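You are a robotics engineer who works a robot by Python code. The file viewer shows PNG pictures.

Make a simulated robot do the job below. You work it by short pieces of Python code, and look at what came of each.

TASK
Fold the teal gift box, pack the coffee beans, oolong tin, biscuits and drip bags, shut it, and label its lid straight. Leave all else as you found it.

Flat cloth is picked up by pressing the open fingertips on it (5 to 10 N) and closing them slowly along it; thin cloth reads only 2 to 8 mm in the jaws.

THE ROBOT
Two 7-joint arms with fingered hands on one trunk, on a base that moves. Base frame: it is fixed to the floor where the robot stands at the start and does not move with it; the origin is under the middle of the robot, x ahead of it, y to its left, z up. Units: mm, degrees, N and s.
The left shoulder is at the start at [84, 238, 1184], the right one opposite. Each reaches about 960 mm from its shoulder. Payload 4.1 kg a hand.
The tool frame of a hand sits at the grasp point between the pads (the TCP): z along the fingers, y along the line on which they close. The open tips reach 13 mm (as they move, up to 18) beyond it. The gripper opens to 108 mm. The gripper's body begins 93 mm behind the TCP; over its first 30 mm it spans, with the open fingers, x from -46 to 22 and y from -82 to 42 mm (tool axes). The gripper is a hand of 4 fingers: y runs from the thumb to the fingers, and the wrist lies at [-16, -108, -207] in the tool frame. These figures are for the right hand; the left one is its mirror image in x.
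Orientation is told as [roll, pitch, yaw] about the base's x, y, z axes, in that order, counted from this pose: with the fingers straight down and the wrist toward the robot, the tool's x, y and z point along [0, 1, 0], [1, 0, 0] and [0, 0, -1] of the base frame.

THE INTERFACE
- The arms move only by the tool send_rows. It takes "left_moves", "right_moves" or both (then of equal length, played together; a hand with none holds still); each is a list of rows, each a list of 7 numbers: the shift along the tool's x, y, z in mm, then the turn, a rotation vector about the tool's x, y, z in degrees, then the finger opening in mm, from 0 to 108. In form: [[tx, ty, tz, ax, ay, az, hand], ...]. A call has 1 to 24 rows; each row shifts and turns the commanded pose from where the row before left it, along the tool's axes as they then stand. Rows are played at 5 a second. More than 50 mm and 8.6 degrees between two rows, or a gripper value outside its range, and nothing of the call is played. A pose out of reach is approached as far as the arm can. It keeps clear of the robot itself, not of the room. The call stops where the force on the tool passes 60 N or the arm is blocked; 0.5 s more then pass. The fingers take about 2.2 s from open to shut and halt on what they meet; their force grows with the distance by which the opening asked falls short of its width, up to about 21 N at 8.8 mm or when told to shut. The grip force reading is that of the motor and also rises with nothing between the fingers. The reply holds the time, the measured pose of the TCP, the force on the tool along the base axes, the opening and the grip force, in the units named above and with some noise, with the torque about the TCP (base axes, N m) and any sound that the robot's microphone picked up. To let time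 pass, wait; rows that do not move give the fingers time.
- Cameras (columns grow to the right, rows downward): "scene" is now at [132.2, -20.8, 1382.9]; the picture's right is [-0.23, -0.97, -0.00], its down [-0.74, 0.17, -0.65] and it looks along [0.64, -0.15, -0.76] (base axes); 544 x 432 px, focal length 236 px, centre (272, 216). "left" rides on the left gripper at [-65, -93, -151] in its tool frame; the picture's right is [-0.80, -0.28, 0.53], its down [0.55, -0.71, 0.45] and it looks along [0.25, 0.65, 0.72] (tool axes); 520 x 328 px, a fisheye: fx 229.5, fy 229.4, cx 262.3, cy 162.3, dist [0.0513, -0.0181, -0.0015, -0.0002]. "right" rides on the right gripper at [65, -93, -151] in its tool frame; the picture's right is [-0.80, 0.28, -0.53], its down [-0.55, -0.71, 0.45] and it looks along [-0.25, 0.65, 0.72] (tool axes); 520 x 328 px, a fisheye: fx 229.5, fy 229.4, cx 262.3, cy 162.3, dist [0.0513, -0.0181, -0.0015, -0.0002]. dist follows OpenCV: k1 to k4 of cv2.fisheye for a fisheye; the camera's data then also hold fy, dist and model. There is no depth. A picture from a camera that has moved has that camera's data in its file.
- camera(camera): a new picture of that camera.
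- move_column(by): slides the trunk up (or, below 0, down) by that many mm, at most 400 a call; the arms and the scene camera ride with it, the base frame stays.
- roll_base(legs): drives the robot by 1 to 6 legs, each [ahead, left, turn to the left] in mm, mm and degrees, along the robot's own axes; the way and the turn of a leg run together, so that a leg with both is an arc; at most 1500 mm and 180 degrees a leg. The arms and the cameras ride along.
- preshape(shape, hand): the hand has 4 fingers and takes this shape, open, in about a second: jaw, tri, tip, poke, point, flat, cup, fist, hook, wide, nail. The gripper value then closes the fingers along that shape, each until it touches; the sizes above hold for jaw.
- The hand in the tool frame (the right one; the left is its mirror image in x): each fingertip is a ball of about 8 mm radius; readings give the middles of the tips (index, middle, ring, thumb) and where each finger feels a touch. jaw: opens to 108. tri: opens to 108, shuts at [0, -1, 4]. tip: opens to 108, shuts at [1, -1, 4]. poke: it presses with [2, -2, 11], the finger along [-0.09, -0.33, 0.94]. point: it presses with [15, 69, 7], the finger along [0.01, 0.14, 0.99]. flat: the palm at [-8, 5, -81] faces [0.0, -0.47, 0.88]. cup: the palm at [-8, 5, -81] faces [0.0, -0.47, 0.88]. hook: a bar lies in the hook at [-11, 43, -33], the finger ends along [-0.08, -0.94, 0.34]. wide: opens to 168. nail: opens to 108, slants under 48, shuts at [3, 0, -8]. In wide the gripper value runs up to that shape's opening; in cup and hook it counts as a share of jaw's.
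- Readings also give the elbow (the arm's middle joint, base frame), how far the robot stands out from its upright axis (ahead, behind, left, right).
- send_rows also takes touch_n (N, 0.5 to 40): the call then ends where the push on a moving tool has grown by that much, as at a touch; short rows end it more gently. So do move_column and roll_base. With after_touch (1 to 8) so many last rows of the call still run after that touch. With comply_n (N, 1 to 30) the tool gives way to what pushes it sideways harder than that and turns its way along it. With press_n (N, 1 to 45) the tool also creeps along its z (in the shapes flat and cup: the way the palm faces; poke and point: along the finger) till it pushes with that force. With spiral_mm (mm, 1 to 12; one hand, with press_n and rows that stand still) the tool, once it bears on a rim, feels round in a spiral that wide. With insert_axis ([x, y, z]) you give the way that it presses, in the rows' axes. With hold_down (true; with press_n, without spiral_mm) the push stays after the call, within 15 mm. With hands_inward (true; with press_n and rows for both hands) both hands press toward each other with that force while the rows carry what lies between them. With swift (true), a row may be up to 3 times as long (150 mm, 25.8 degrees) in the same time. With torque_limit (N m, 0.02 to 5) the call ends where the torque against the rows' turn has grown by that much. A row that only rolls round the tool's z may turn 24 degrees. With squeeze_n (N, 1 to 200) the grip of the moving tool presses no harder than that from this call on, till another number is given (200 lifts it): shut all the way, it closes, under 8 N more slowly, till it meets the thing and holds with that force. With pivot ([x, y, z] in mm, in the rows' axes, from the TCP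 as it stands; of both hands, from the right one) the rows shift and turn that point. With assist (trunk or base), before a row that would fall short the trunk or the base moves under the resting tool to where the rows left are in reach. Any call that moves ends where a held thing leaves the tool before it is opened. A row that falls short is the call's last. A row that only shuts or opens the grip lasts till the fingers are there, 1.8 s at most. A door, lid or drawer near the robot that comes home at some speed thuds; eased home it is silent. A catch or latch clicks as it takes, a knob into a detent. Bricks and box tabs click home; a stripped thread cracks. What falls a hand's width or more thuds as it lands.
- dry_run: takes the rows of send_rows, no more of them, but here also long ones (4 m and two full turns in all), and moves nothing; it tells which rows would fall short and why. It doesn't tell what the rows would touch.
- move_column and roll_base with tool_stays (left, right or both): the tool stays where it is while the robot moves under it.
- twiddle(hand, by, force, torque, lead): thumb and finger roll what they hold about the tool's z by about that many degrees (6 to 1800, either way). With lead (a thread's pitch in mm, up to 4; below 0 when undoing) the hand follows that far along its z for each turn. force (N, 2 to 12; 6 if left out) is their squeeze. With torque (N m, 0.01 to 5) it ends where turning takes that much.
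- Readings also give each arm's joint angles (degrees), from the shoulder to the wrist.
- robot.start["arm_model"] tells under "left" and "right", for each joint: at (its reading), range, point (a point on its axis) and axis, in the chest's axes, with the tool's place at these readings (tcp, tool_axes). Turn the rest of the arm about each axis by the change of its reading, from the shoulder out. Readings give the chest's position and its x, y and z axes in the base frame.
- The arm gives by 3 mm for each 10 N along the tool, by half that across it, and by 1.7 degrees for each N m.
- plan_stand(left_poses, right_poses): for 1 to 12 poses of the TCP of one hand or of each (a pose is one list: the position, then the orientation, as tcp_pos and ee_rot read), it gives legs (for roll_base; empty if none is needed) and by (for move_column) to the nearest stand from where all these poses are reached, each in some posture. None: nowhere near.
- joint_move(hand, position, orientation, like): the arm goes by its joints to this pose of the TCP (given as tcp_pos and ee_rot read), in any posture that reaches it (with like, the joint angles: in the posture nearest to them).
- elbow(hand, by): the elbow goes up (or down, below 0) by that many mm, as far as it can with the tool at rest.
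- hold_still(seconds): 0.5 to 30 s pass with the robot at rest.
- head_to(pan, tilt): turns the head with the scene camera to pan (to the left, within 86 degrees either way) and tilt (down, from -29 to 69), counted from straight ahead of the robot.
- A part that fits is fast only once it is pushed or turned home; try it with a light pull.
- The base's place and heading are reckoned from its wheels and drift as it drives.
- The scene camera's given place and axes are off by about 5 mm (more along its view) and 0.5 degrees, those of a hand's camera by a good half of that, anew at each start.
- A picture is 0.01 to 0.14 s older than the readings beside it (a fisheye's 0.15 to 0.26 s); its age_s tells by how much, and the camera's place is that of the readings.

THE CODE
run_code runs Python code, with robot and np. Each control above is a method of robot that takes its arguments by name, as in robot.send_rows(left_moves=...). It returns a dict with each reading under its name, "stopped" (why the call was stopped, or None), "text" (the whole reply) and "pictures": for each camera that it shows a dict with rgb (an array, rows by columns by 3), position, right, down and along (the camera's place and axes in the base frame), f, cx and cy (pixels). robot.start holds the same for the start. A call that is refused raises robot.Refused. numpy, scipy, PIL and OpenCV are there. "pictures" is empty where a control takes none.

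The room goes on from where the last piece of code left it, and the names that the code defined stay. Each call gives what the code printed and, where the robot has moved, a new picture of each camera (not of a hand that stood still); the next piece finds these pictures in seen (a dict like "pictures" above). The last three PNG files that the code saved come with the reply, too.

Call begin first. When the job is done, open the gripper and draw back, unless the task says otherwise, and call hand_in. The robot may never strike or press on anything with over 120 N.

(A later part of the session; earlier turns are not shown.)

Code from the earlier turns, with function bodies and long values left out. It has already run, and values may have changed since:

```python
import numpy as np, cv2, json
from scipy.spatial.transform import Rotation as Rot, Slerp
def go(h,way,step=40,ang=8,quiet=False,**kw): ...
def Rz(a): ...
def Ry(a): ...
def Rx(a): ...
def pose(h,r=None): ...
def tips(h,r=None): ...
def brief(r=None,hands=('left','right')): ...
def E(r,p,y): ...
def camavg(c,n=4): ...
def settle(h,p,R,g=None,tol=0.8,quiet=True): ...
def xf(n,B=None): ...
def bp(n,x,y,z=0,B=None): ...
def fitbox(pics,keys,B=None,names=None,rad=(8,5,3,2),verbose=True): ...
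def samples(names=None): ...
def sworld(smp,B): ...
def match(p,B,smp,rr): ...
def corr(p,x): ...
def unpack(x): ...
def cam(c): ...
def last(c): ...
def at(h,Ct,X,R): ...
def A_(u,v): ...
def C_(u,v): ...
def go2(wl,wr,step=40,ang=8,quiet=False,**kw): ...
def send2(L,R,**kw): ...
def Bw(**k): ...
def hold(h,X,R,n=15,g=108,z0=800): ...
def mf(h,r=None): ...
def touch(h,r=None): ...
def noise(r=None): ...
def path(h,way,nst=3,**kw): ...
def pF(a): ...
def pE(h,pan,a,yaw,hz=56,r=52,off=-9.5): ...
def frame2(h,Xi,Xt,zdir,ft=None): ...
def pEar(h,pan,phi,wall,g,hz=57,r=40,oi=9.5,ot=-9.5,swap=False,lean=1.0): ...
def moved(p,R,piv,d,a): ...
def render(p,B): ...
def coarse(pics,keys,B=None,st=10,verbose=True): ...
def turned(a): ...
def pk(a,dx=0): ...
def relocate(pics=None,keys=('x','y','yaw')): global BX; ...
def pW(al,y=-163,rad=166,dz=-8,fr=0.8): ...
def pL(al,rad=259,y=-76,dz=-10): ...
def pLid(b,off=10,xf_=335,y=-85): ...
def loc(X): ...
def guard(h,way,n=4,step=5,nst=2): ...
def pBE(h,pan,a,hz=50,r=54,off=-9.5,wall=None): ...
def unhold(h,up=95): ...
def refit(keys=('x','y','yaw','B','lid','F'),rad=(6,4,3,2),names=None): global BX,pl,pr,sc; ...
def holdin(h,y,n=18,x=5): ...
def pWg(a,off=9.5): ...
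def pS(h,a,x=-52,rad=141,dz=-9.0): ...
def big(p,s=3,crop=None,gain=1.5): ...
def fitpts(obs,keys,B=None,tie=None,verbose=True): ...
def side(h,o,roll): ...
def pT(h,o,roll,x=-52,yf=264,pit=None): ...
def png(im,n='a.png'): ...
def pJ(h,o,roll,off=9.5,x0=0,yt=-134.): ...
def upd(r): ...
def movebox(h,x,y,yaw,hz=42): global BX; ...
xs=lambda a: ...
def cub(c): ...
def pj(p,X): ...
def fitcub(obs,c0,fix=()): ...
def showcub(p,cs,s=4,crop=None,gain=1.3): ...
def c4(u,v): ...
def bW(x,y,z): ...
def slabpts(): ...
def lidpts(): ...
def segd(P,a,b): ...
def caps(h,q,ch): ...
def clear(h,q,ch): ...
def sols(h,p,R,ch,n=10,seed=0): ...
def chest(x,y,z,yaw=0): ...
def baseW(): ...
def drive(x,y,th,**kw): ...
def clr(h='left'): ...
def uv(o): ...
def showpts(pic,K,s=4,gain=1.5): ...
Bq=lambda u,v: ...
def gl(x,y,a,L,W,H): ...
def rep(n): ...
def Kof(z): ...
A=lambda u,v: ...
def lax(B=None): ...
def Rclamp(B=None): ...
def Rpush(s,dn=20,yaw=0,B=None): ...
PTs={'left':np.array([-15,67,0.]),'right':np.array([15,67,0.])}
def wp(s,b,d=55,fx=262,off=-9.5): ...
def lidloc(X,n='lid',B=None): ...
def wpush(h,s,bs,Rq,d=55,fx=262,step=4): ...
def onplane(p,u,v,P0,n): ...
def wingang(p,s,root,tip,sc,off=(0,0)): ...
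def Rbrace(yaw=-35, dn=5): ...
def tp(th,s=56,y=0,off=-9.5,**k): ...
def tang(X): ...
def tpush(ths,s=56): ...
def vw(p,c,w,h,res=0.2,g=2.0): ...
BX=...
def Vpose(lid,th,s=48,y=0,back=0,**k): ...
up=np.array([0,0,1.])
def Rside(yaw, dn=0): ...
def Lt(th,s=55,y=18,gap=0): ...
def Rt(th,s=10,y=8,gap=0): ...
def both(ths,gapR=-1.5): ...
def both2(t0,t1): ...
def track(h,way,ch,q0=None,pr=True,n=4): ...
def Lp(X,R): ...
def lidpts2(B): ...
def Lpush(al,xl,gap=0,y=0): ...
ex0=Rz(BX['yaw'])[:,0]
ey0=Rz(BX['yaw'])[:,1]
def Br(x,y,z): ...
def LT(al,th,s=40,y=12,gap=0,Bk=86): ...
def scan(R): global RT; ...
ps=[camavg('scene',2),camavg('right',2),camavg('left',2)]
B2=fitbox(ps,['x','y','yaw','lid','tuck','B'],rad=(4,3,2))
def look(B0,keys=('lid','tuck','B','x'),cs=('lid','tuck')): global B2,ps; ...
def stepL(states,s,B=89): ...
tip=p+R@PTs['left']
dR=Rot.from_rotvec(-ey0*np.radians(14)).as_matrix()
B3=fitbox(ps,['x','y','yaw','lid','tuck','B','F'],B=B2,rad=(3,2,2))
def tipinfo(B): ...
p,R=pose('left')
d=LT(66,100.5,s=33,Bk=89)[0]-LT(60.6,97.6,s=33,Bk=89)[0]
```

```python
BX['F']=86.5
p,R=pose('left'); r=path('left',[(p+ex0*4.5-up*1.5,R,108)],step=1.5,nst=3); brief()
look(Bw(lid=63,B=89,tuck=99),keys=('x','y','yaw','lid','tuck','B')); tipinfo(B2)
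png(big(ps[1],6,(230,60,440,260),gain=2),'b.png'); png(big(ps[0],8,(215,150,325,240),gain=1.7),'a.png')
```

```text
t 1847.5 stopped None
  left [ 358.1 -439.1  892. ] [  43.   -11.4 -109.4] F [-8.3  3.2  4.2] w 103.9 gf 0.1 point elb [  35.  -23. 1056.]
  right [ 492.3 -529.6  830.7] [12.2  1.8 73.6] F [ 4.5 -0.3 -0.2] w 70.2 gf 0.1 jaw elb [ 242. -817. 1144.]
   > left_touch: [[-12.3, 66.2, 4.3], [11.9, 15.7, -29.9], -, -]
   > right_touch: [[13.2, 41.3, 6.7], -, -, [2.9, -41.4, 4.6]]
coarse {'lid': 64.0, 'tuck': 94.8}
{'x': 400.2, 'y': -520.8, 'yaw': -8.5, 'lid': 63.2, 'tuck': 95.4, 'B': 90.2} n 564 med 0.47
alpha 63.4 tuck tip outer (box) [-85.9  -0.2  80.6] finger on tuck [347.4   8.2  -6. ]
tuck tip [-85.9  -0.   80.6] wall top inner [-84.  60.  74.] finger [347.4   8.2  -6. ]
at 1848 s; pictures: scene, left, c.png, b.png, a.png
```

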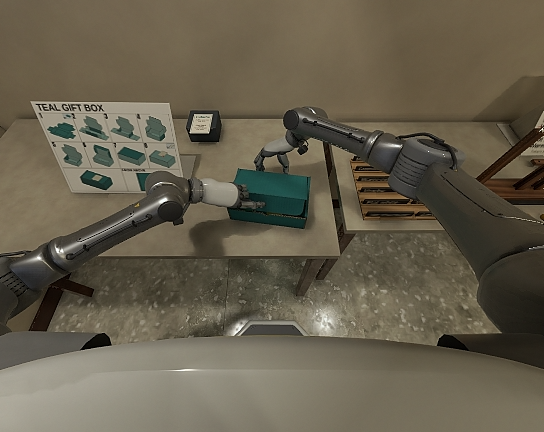

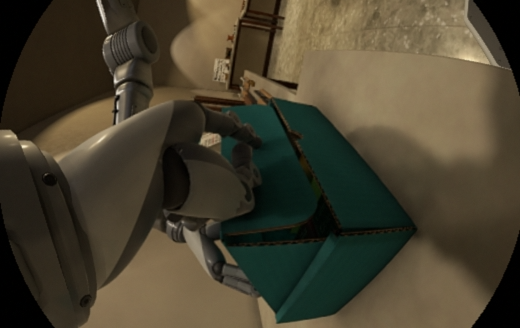

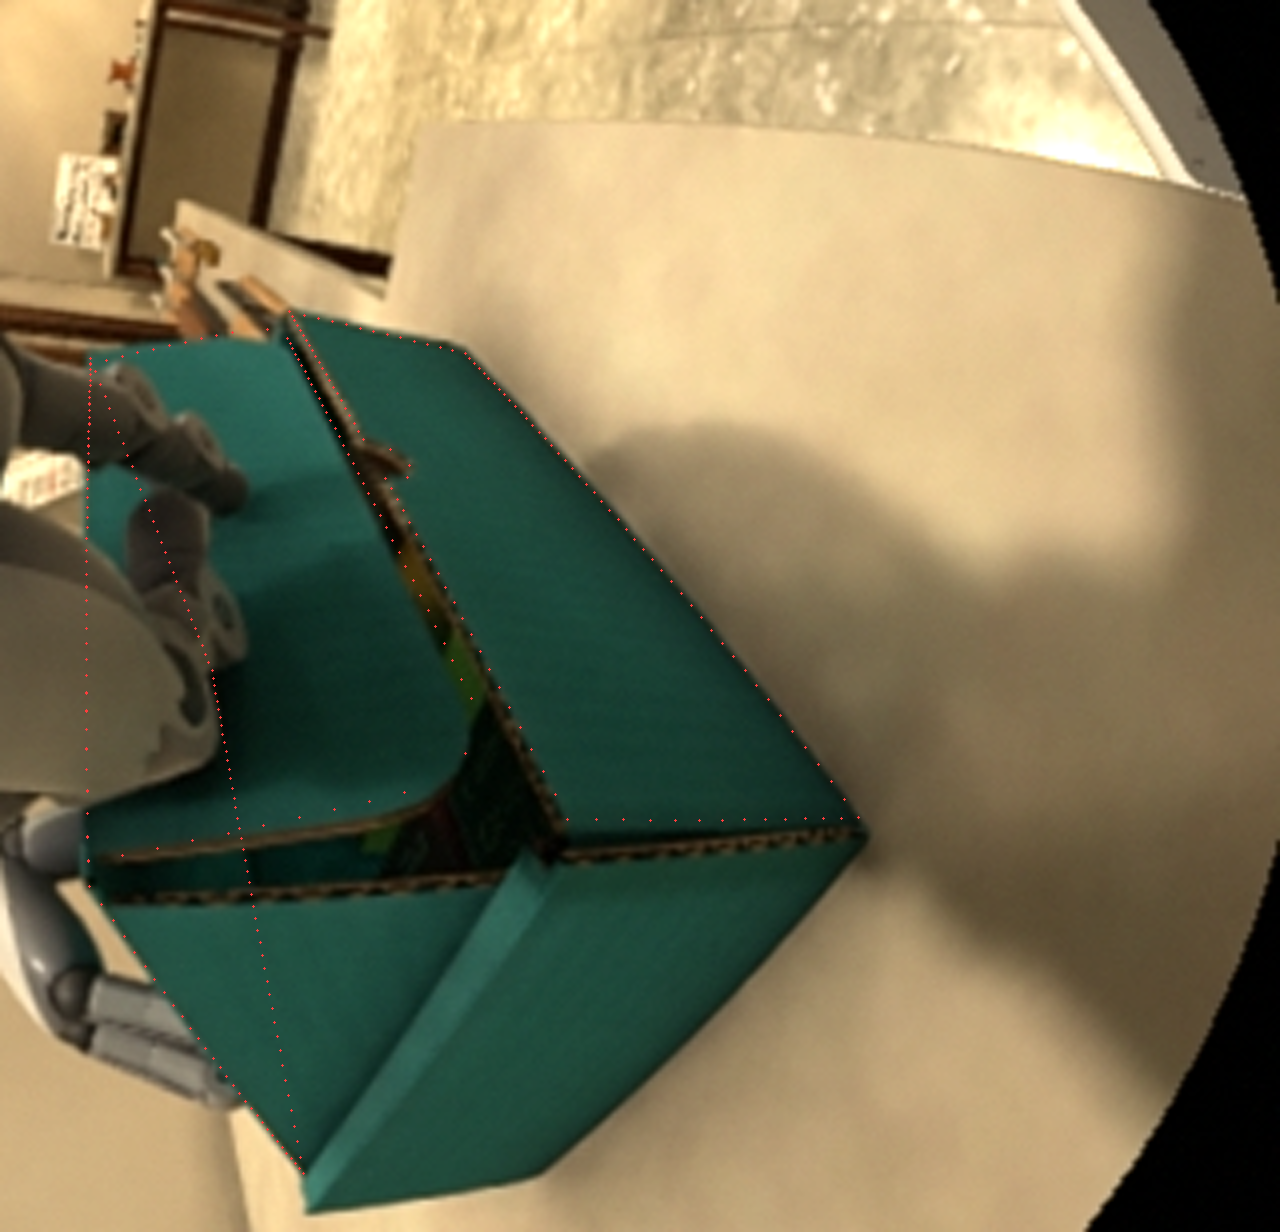

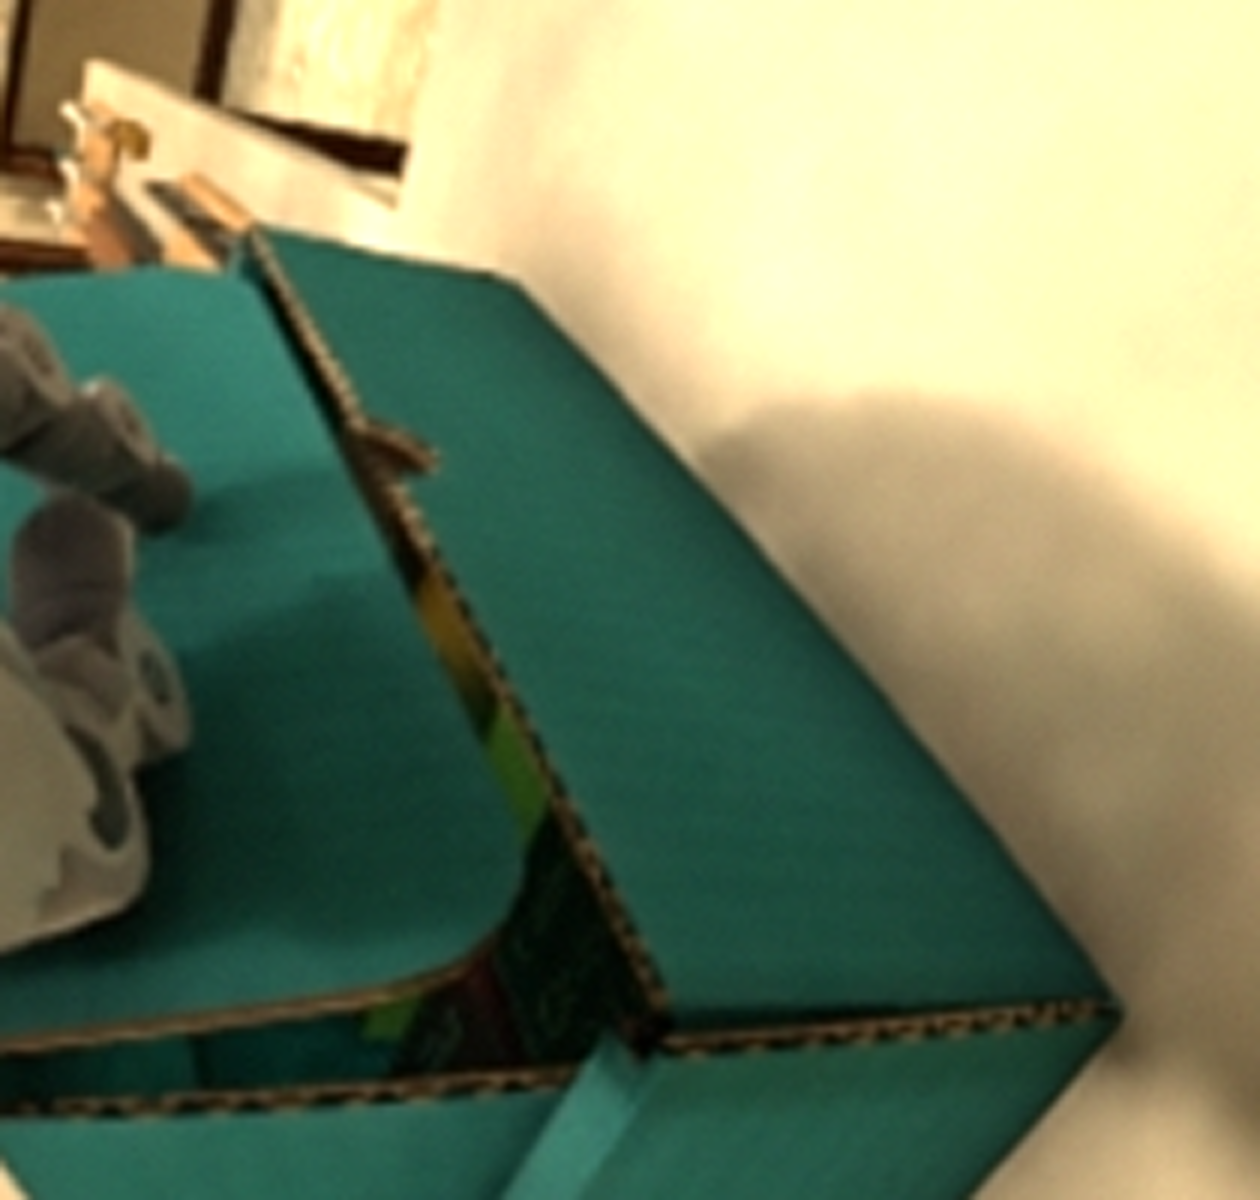

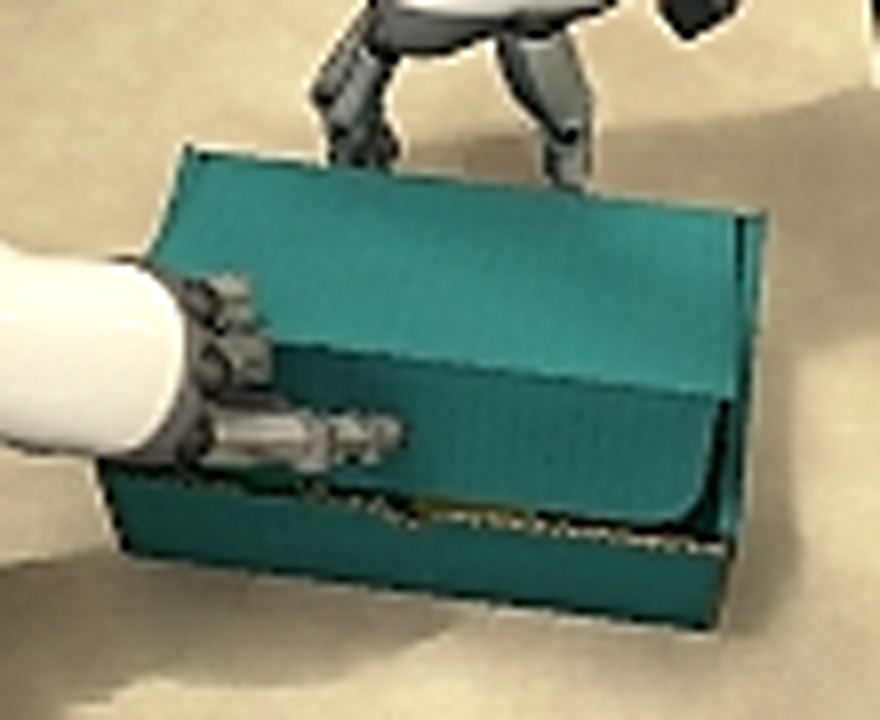

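```python
p,R=pose('left'); tip=p+R@PTs['left']; dR=Rz(10)
r=path('left',[(tip+ex0*1.5-dR@R@PTs['left'],dR@R,108)],step=2,ang=1.5,nst=3); brief()
look(Bw(lid=63,B=89,tuck=99),keys=('x','y','yaw','lid','tuck','B')); tipinfo(B2)
png(big(ps[1],6,(230,60,440,260),gain=2),'b.png'); png(big(ps[0],8,(215,150,325,240),gain=1.7),'a.png')
```

```text
t 1849.6 stopped None
  left [ 351.4 -436.2  893.2] [ 43.1 -11.3 -99.5] F [-3.3  1.3  2.1] w 103.9 gf 0.0 point elb [ -12.  -51. 1011.]
  right [ 492.5 -529.7  830.6] [12.2  1.8 73.6] F [ 4.  -1.4 -0.1] w 70.3 gf 1.4 jaw elb [ 242. -817. 1144.]
   > left_touch: [[-11.2, 72.7, 4.6], -, -, -]
   > right_touch: [[12.9, 41.2, 6.3], -, -, [2.9, -42.1, 4.5]]
coarse {'lid': 63.9, 'tuck': 104.5}
{'x': 400.3, 'y': -520.9, 'yaw': -8.6, 'lid': 63.5, 'tuck': 102.3, 'B': 89.8} n 575 med 0.48
alpha 63.2 tuck tip outer (box) [-77.6  -0.3  78.2] finger on tuck [344.8   7.   -6.6]
tuck tip [-77.6  -0.   78.2] wall top inner [-84.  60.  74.] finger [344.8   7.   -6.6]
at 1850 s; pictures: scene, left, c.png, b.png, a.png
```

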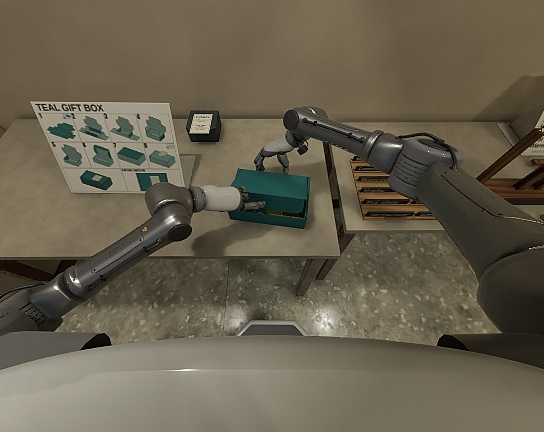

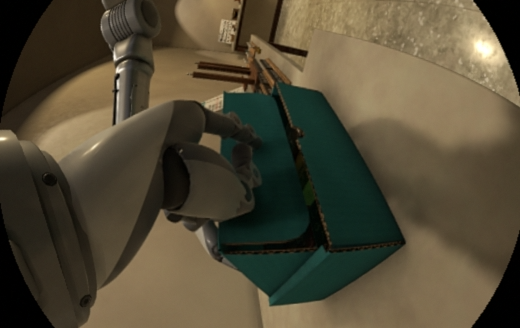

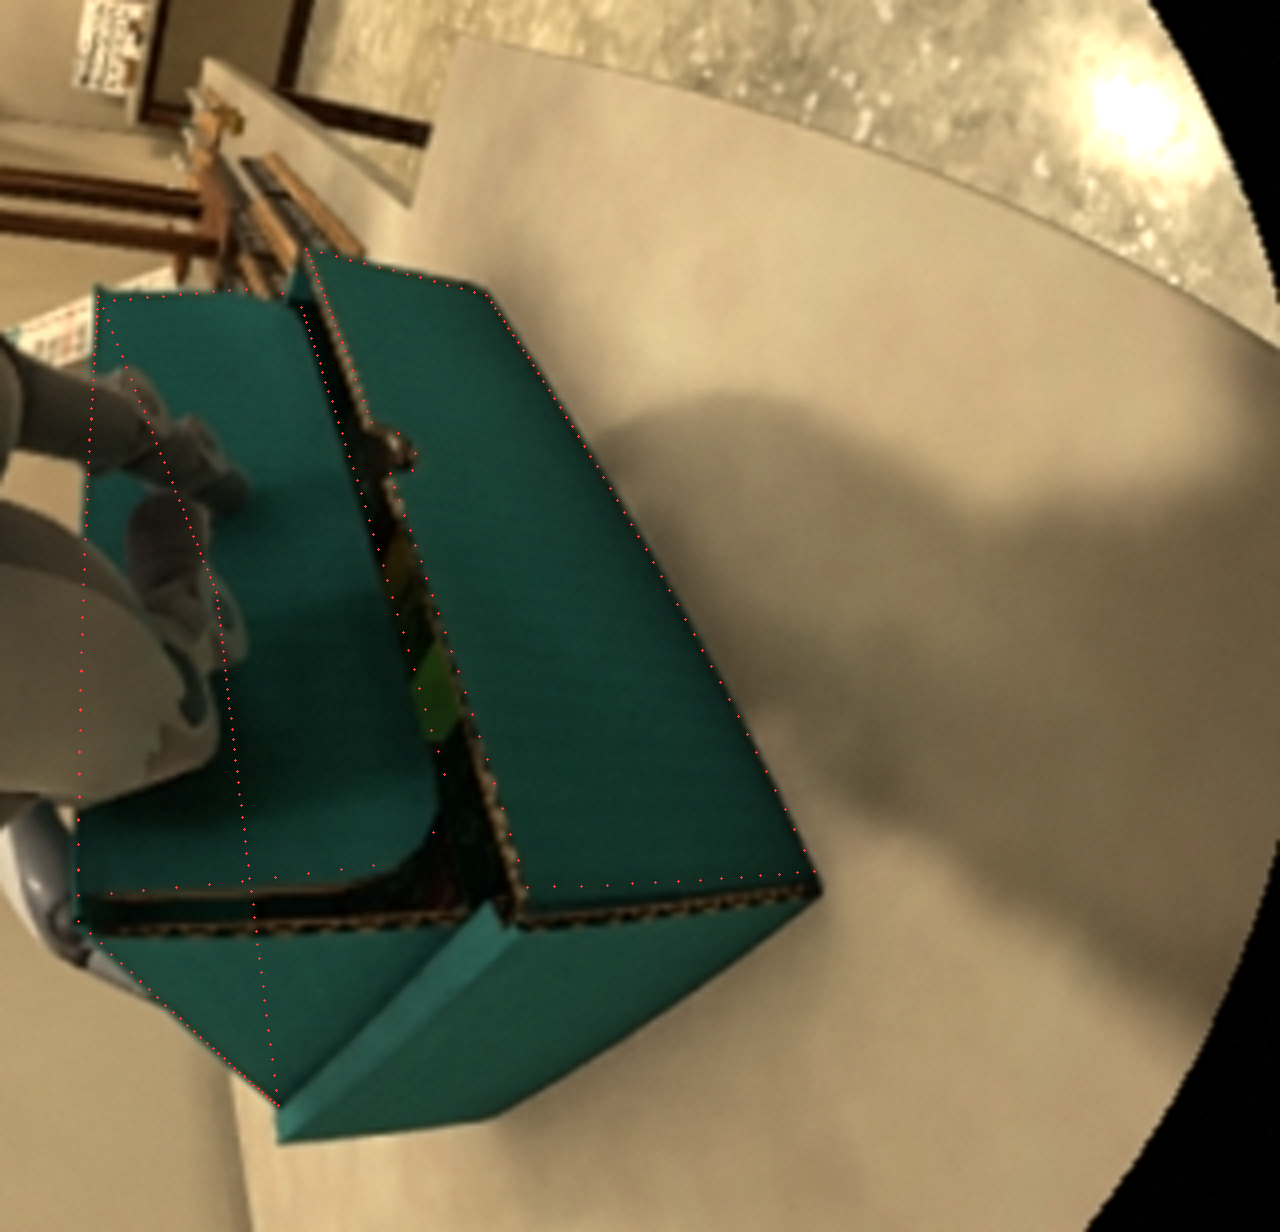

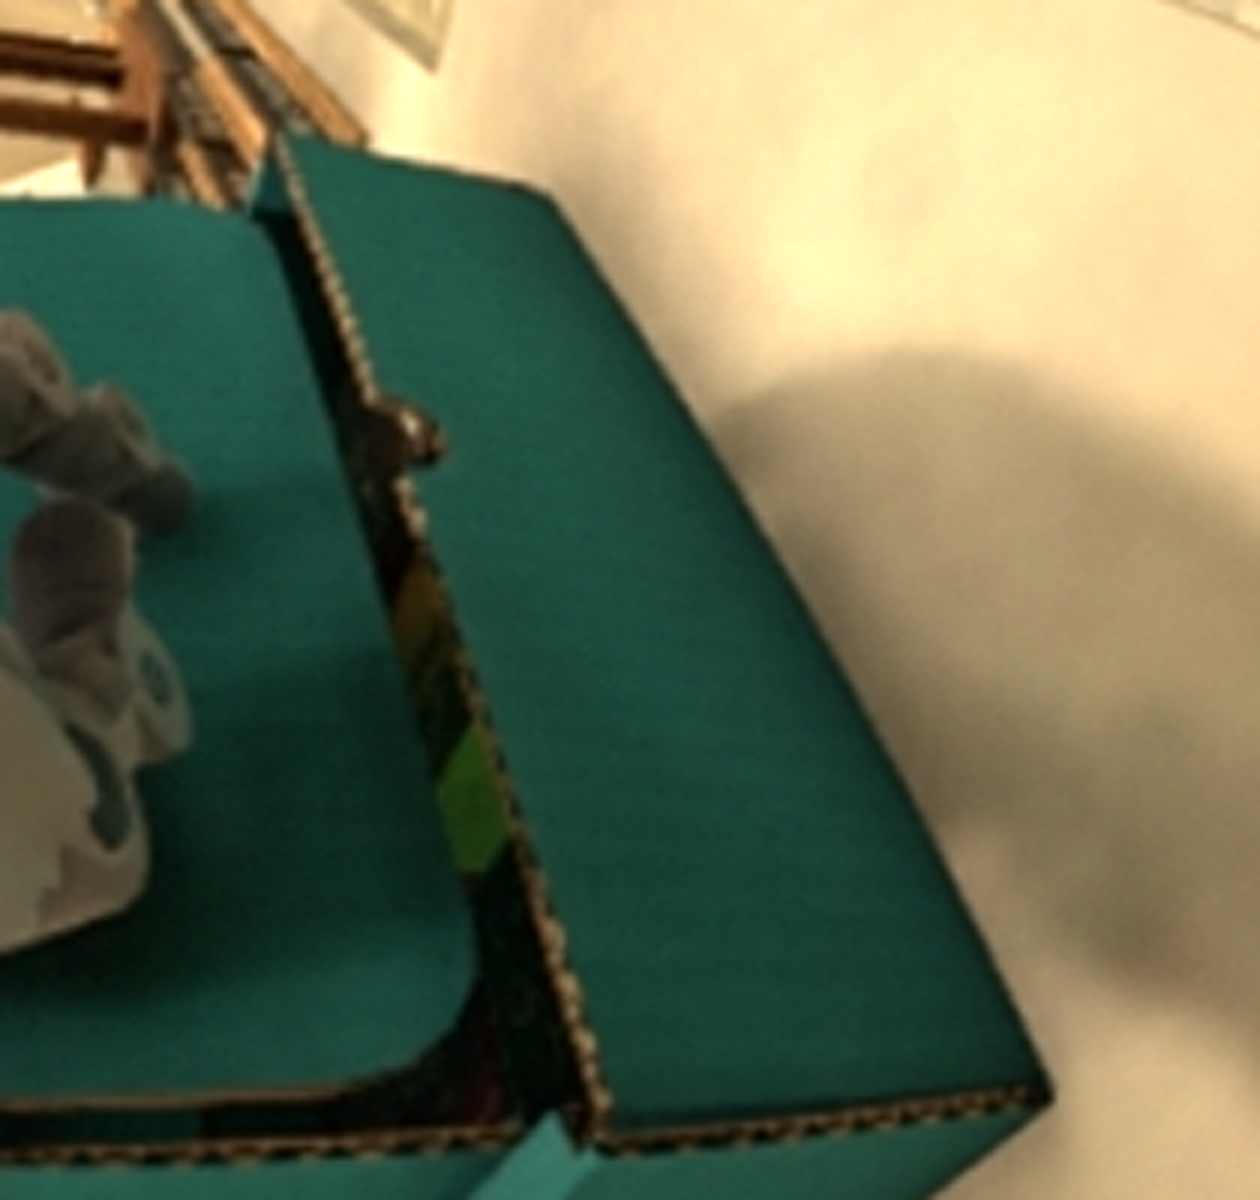

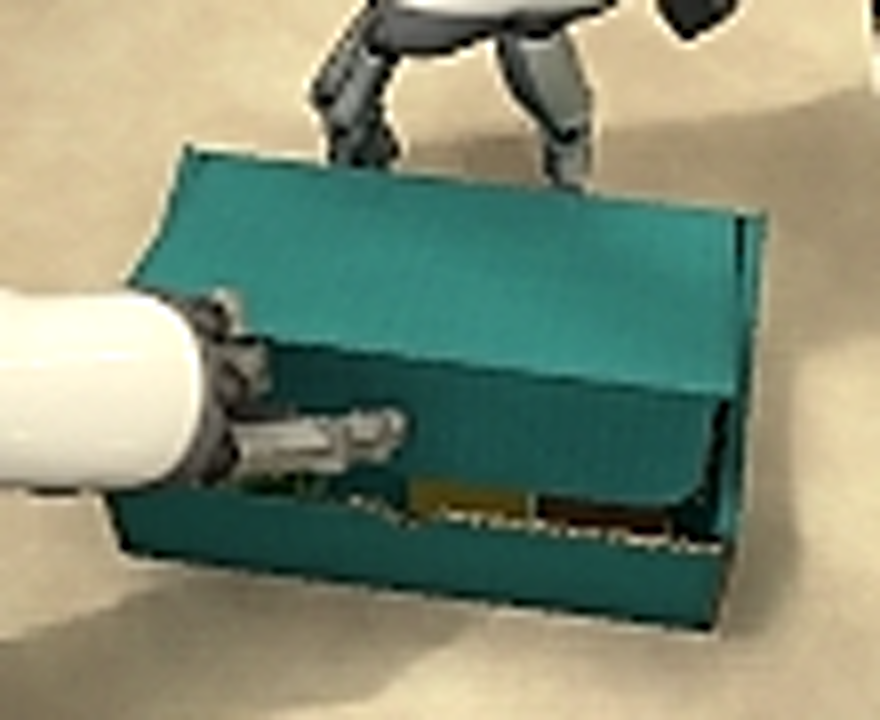

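```python
BX.update({k:B2[k] for k in('x','y','yaw')})
print([loc(t) for t in tips('left')])
r=stepL([(63.2,102.3),(67,99.5),(71.5,96.5)],33,B=90); brief(); print([loc(t) for t in tips('left')])
look(Bw(lid=71,B=90,tuck=97),keys=('x','y','yaw','lid','tuck','B'),cs=('lid',)); tipinfo(B2)
png(big(ps[0],8,(215,150,325,240),gain=1.7),'a.png')
```

```text
[array([-73.5,   7. , 114.5]), array([-95.4,  95.4, 161.3]), array([-86.7, 100.9, 176.8]), array([-88.9,  46. , 132.1])]
t 1852.1 stopped None
  left [ 344.4 -434.   869.6] [ 42.9 -11.1 -99.2] F [-2.2 -0.1  0.9] w 103.9 gf 0.0 point elb [ -24.  -54. 1006.]
  right [ 492.5 -529.6  830.6] [12.2  1.8 73.7] F [ 4.1 -1.   0.7] w 70.2 gf 0.1 jaw elb [ 242. -817. 1144.]
   > left_touch: [[-11.2, 72.1, 4.6], -, -, -]
   > right_touch: [[12.9, 40.8, 5.7], -, -, [3.5, -42.5, 4.5]]
[array([-79.7,  10.2,  91.5]), array([-102.5,   96.3,  137.9]), array([-93.8, 101.7, 153.3]), array([-95.9,  47. , 108.5])]
coarse {'lid': 70.8}
{'x': 399.5, 'y': -520.8, 'yaw': -8.6, 'lid': 71.6, 'tuck': 97.2, 'B': 89.1} n 590 med 0.48
alpha 70.7 tuck tip outer (box) [-82.   -0.   58.9] finger on tuck [348.5  10.2  -5.3]
tuck tip [-82.   -0.   58.9] wall top inner [-84.  60.  74.] finger [348.5  10.2  -5.3]
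at 1852 s; pictures: scene, left, c.png, a.png
```

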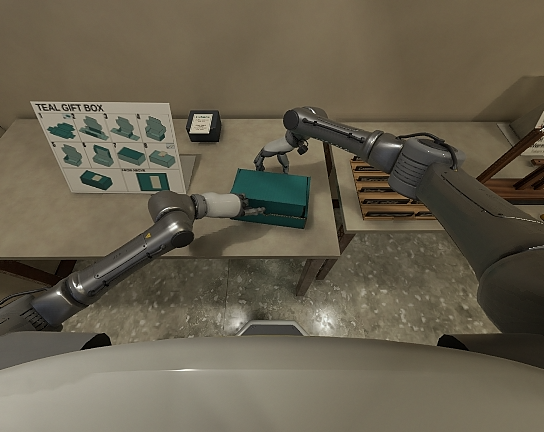

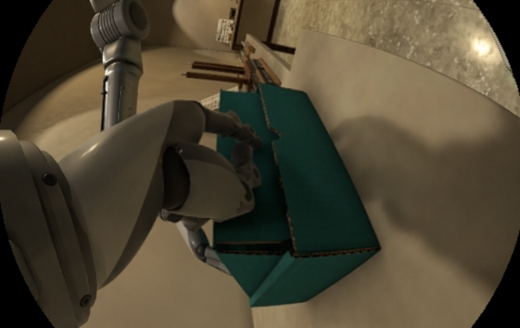

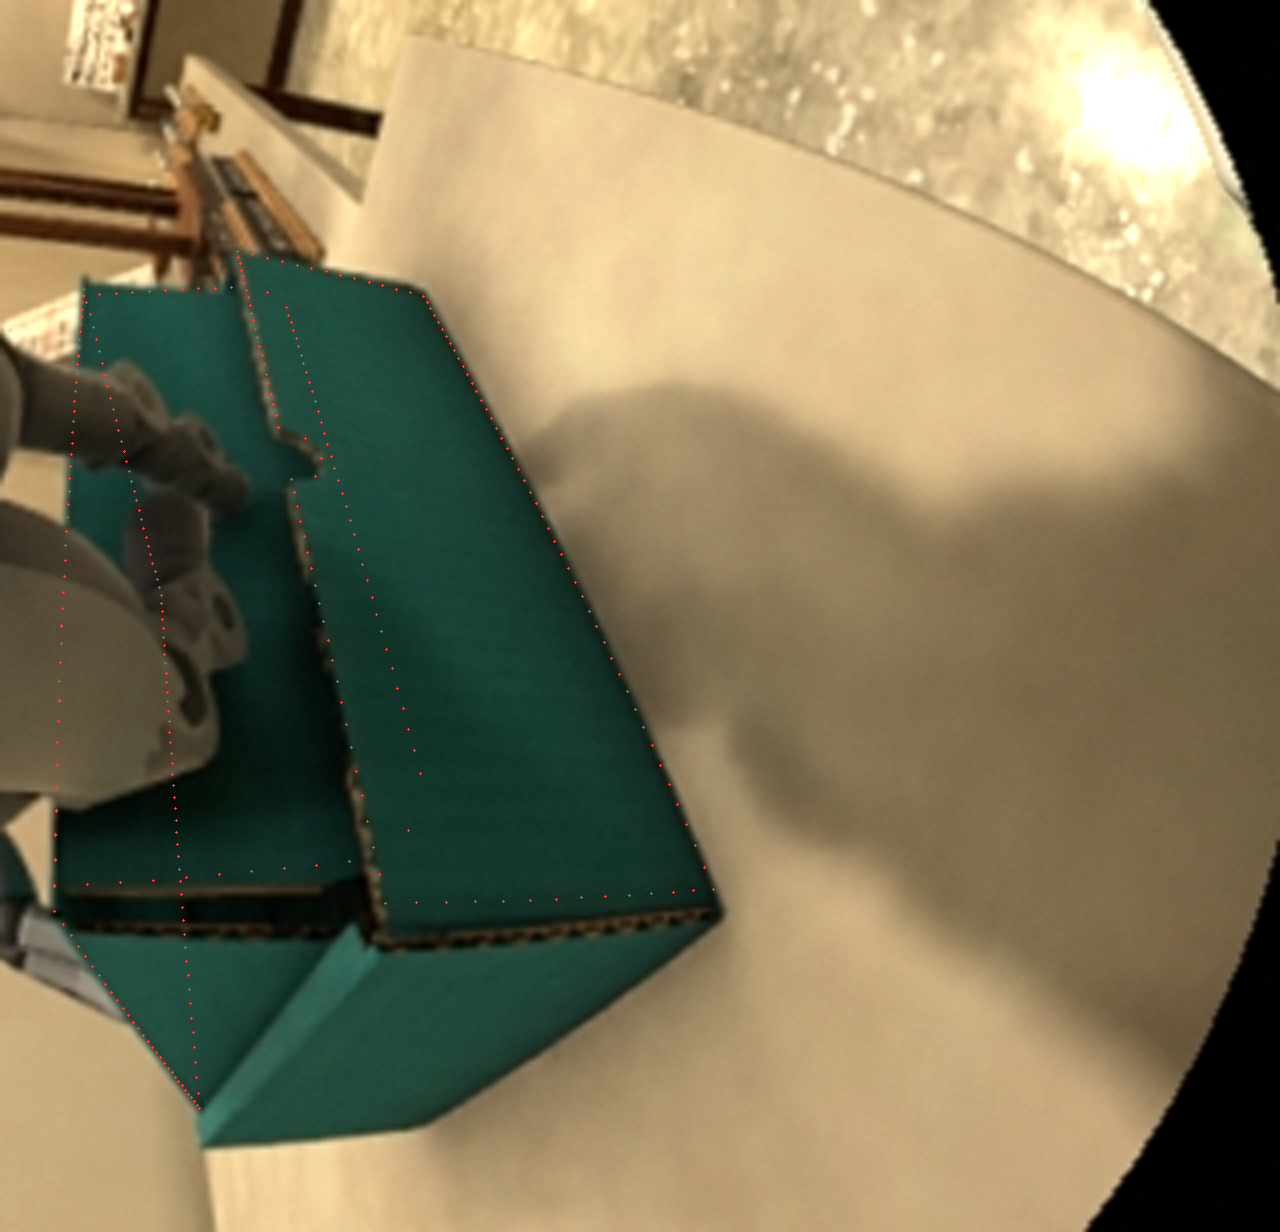

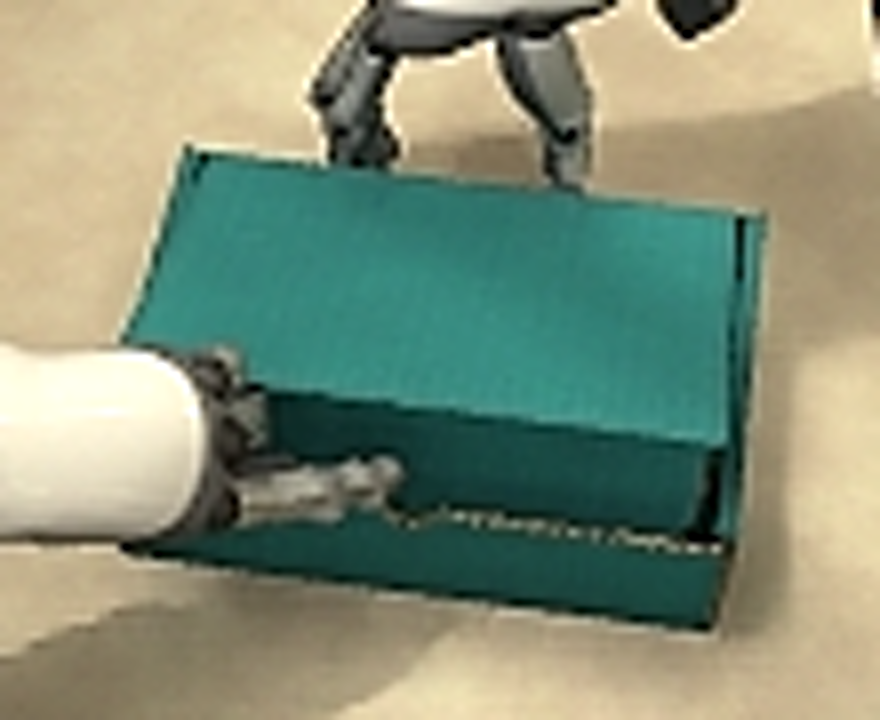

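```python
p,R=pose('left')
r=path('left',[(p-ex0*3-up*3,R,108),(p-ex0*10-up*1,R,108),(p-ex0*22+up*10,R,108)],step=2,nst=3); brief()
look(Bw(lid=71,B=89,tuck=95),keys=('x','y','yaw','lid','tuck','B'),cs=('lid',)); tipinfo(B2)
png(big(ps[0],8,(215,150,325,240),gain=1.7),'a.png')
```

```text
t 1856.0 stopped None
  left [ 322.8 -430.7  879.2] [ 43.  -10.8 -98.9] F [-1.   0.3 -0.6] w 0.0 gf 0.1 point elb [ -39.  -48. 1005.]
  right [ 491.3 -529.1  830.2] [12.4  1.9 73.6] F [1.9 1.2 1. ] w 70.2 gf 0.9 jaw elb [ 242. -817. 1144.]
   > right_touch: [[13.9, 41.3, 6.1], -, -, [3.5, -43.6, 4.7]]
coarse {'lid': 73.6}
{'x': 395.2, 'y': -519.4, 'yaw': -8.3, 'lid': 75.2, 'tuck': 82.5, 'B': 87.1} n 558 med 0.47
alpha 72.3 tuck tip outer (box) [-95.5   0.3  59.8] finger on tuck [344.2   9.9 -19.2]
tuck tip [-95.5  -0.   59.8] wall top inner [-84.  60.  74.] finger [344.2   9.9 -19.2]
at 1856 s; pictures: scene, left, c.png, a.png
```

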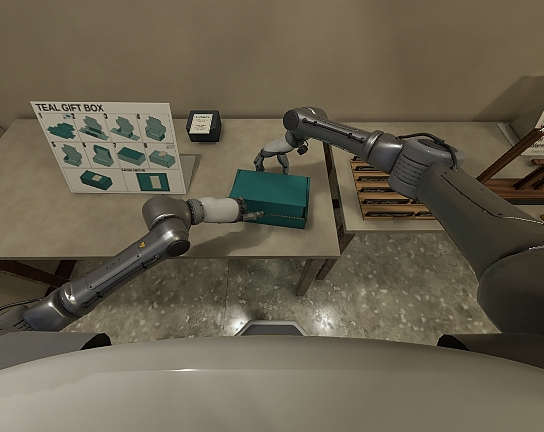

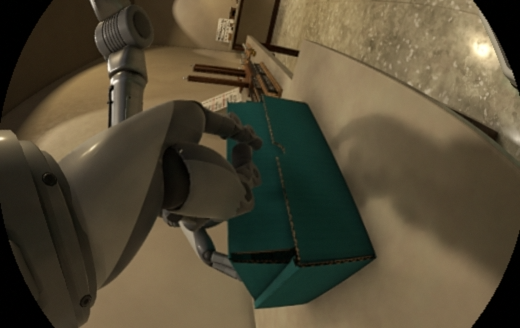

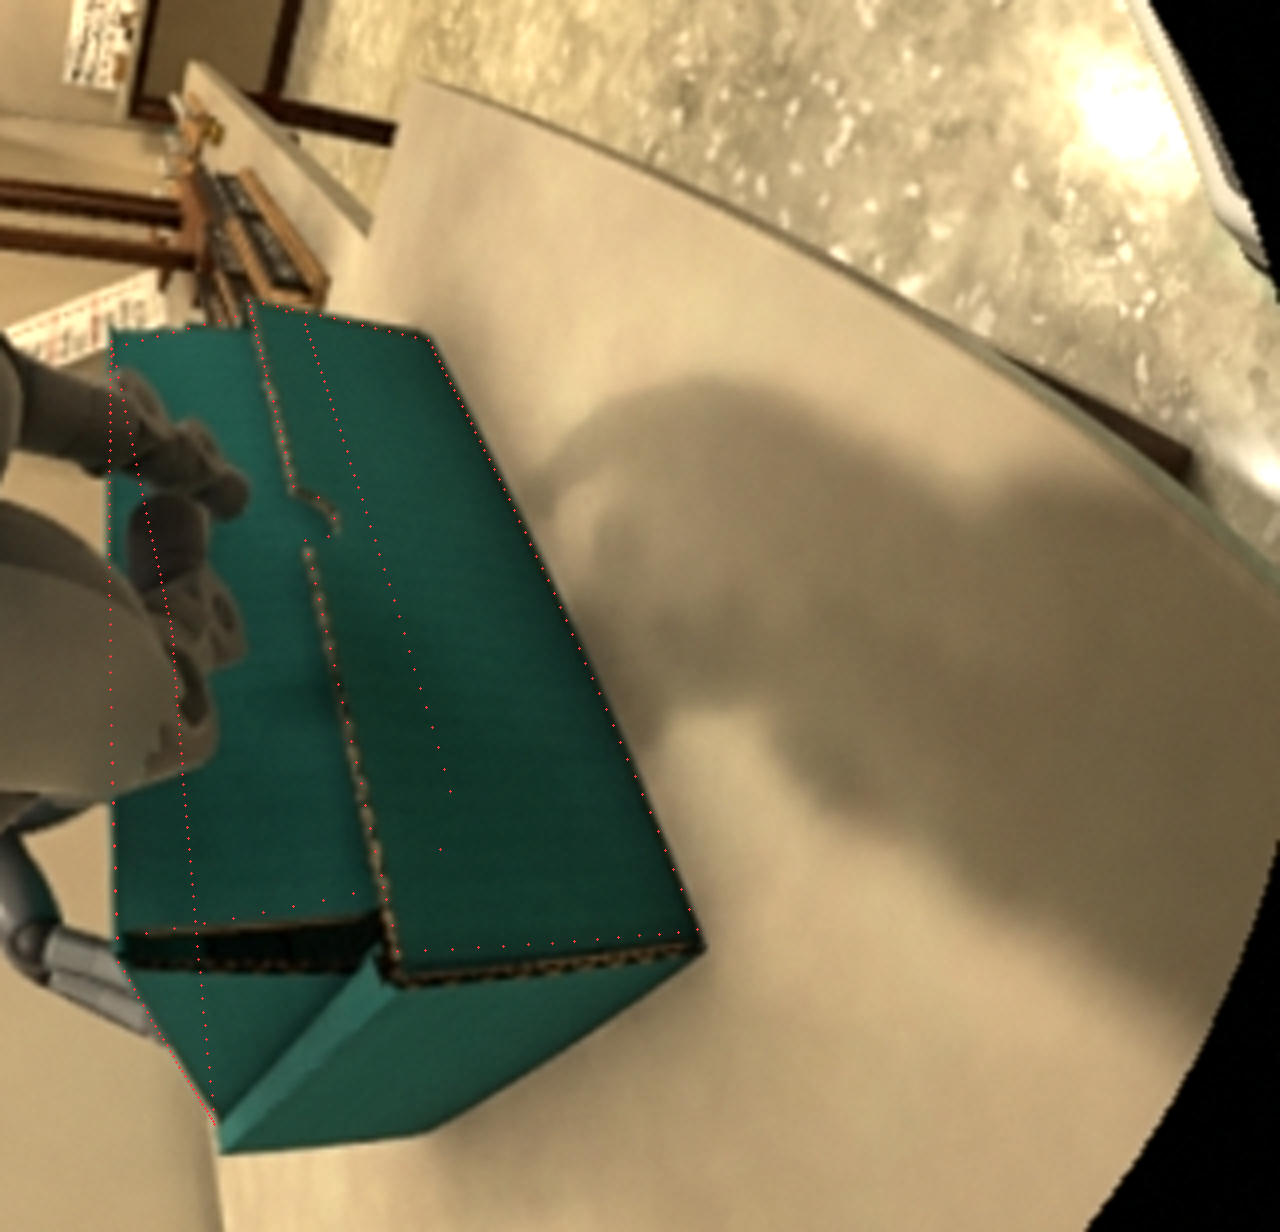

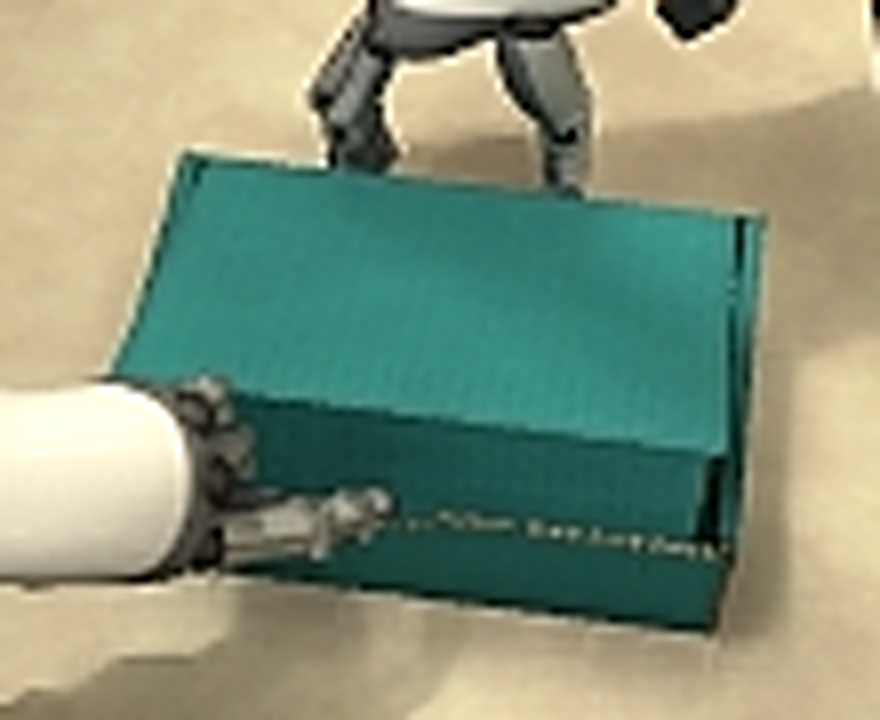

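```python
BX.update({k:B2[k] for k in('x','y','yaw','lid','B')}); BX['x']=397; BX['tuck']=93; BX['lid']=74
ex0=Rz(BX['yaw'])[:,0]; ey0=Rz(BX['yaw'])[:,1]
p,R=pose('right'); path('right',[(p+ex0*18,R,70)],step=3,nst=0)
RP=Rz(BX['yaw'])@Ry(-15)@Rx(-12)@E(0,0,-90)
p,R=pose('left'); tip=p+R@PTs['left']
def LPr(al,gap=0,xl=296,y=8): return Lp(bp('lid',xl,y,-9.5-gap,Bw(B=86,lid=al+4)),RP)
go('left',[(p+up*55-ex0*5,R,108),LPr(71,45)],step=12,ang=4,quiet=True); settle('left',*LPr(71,45)[:2])
go('left',[LPr(71,10)],step=8,quiet=True)
r=guard('left',[LPr(71,0),LPr(78),LPr(84),LPr(90),LPr(92)],n=7,step=2.5,nst=2); brief(); print(loc(tips('left')[0]))
ps=[camavg('scene',2),camavg('left',2),cam('right')]
png(big(ps[1],4,(200,20,520,328),gain=2),'b.png'); png(big(ps[0],8,(215,150,325,240),gain=1.7),'a.png')
```

```text
t 1870.9 stopped None
  left [ 368.4 -439.9  851.7] [  15.3  -11.4 -101.2] F [-0.2  1.   1.6] w 0.4 gf 0.0 point elb [  93.  -65. 1058.]
  right [ 507.4 -531.5  831.9] [12.3  2.  73.8] F [-0.4 -0.3 -0.3] w 72.3 gf 0.0 jaw elb [ 245. -801. 1147.]
   > left_touch: [[-16.2, 65.3, 5.9], -, -, -]
[-57.3   8.9  77.8]
at 1871 s; pictures: scene, right, left, b.png, a.png
```

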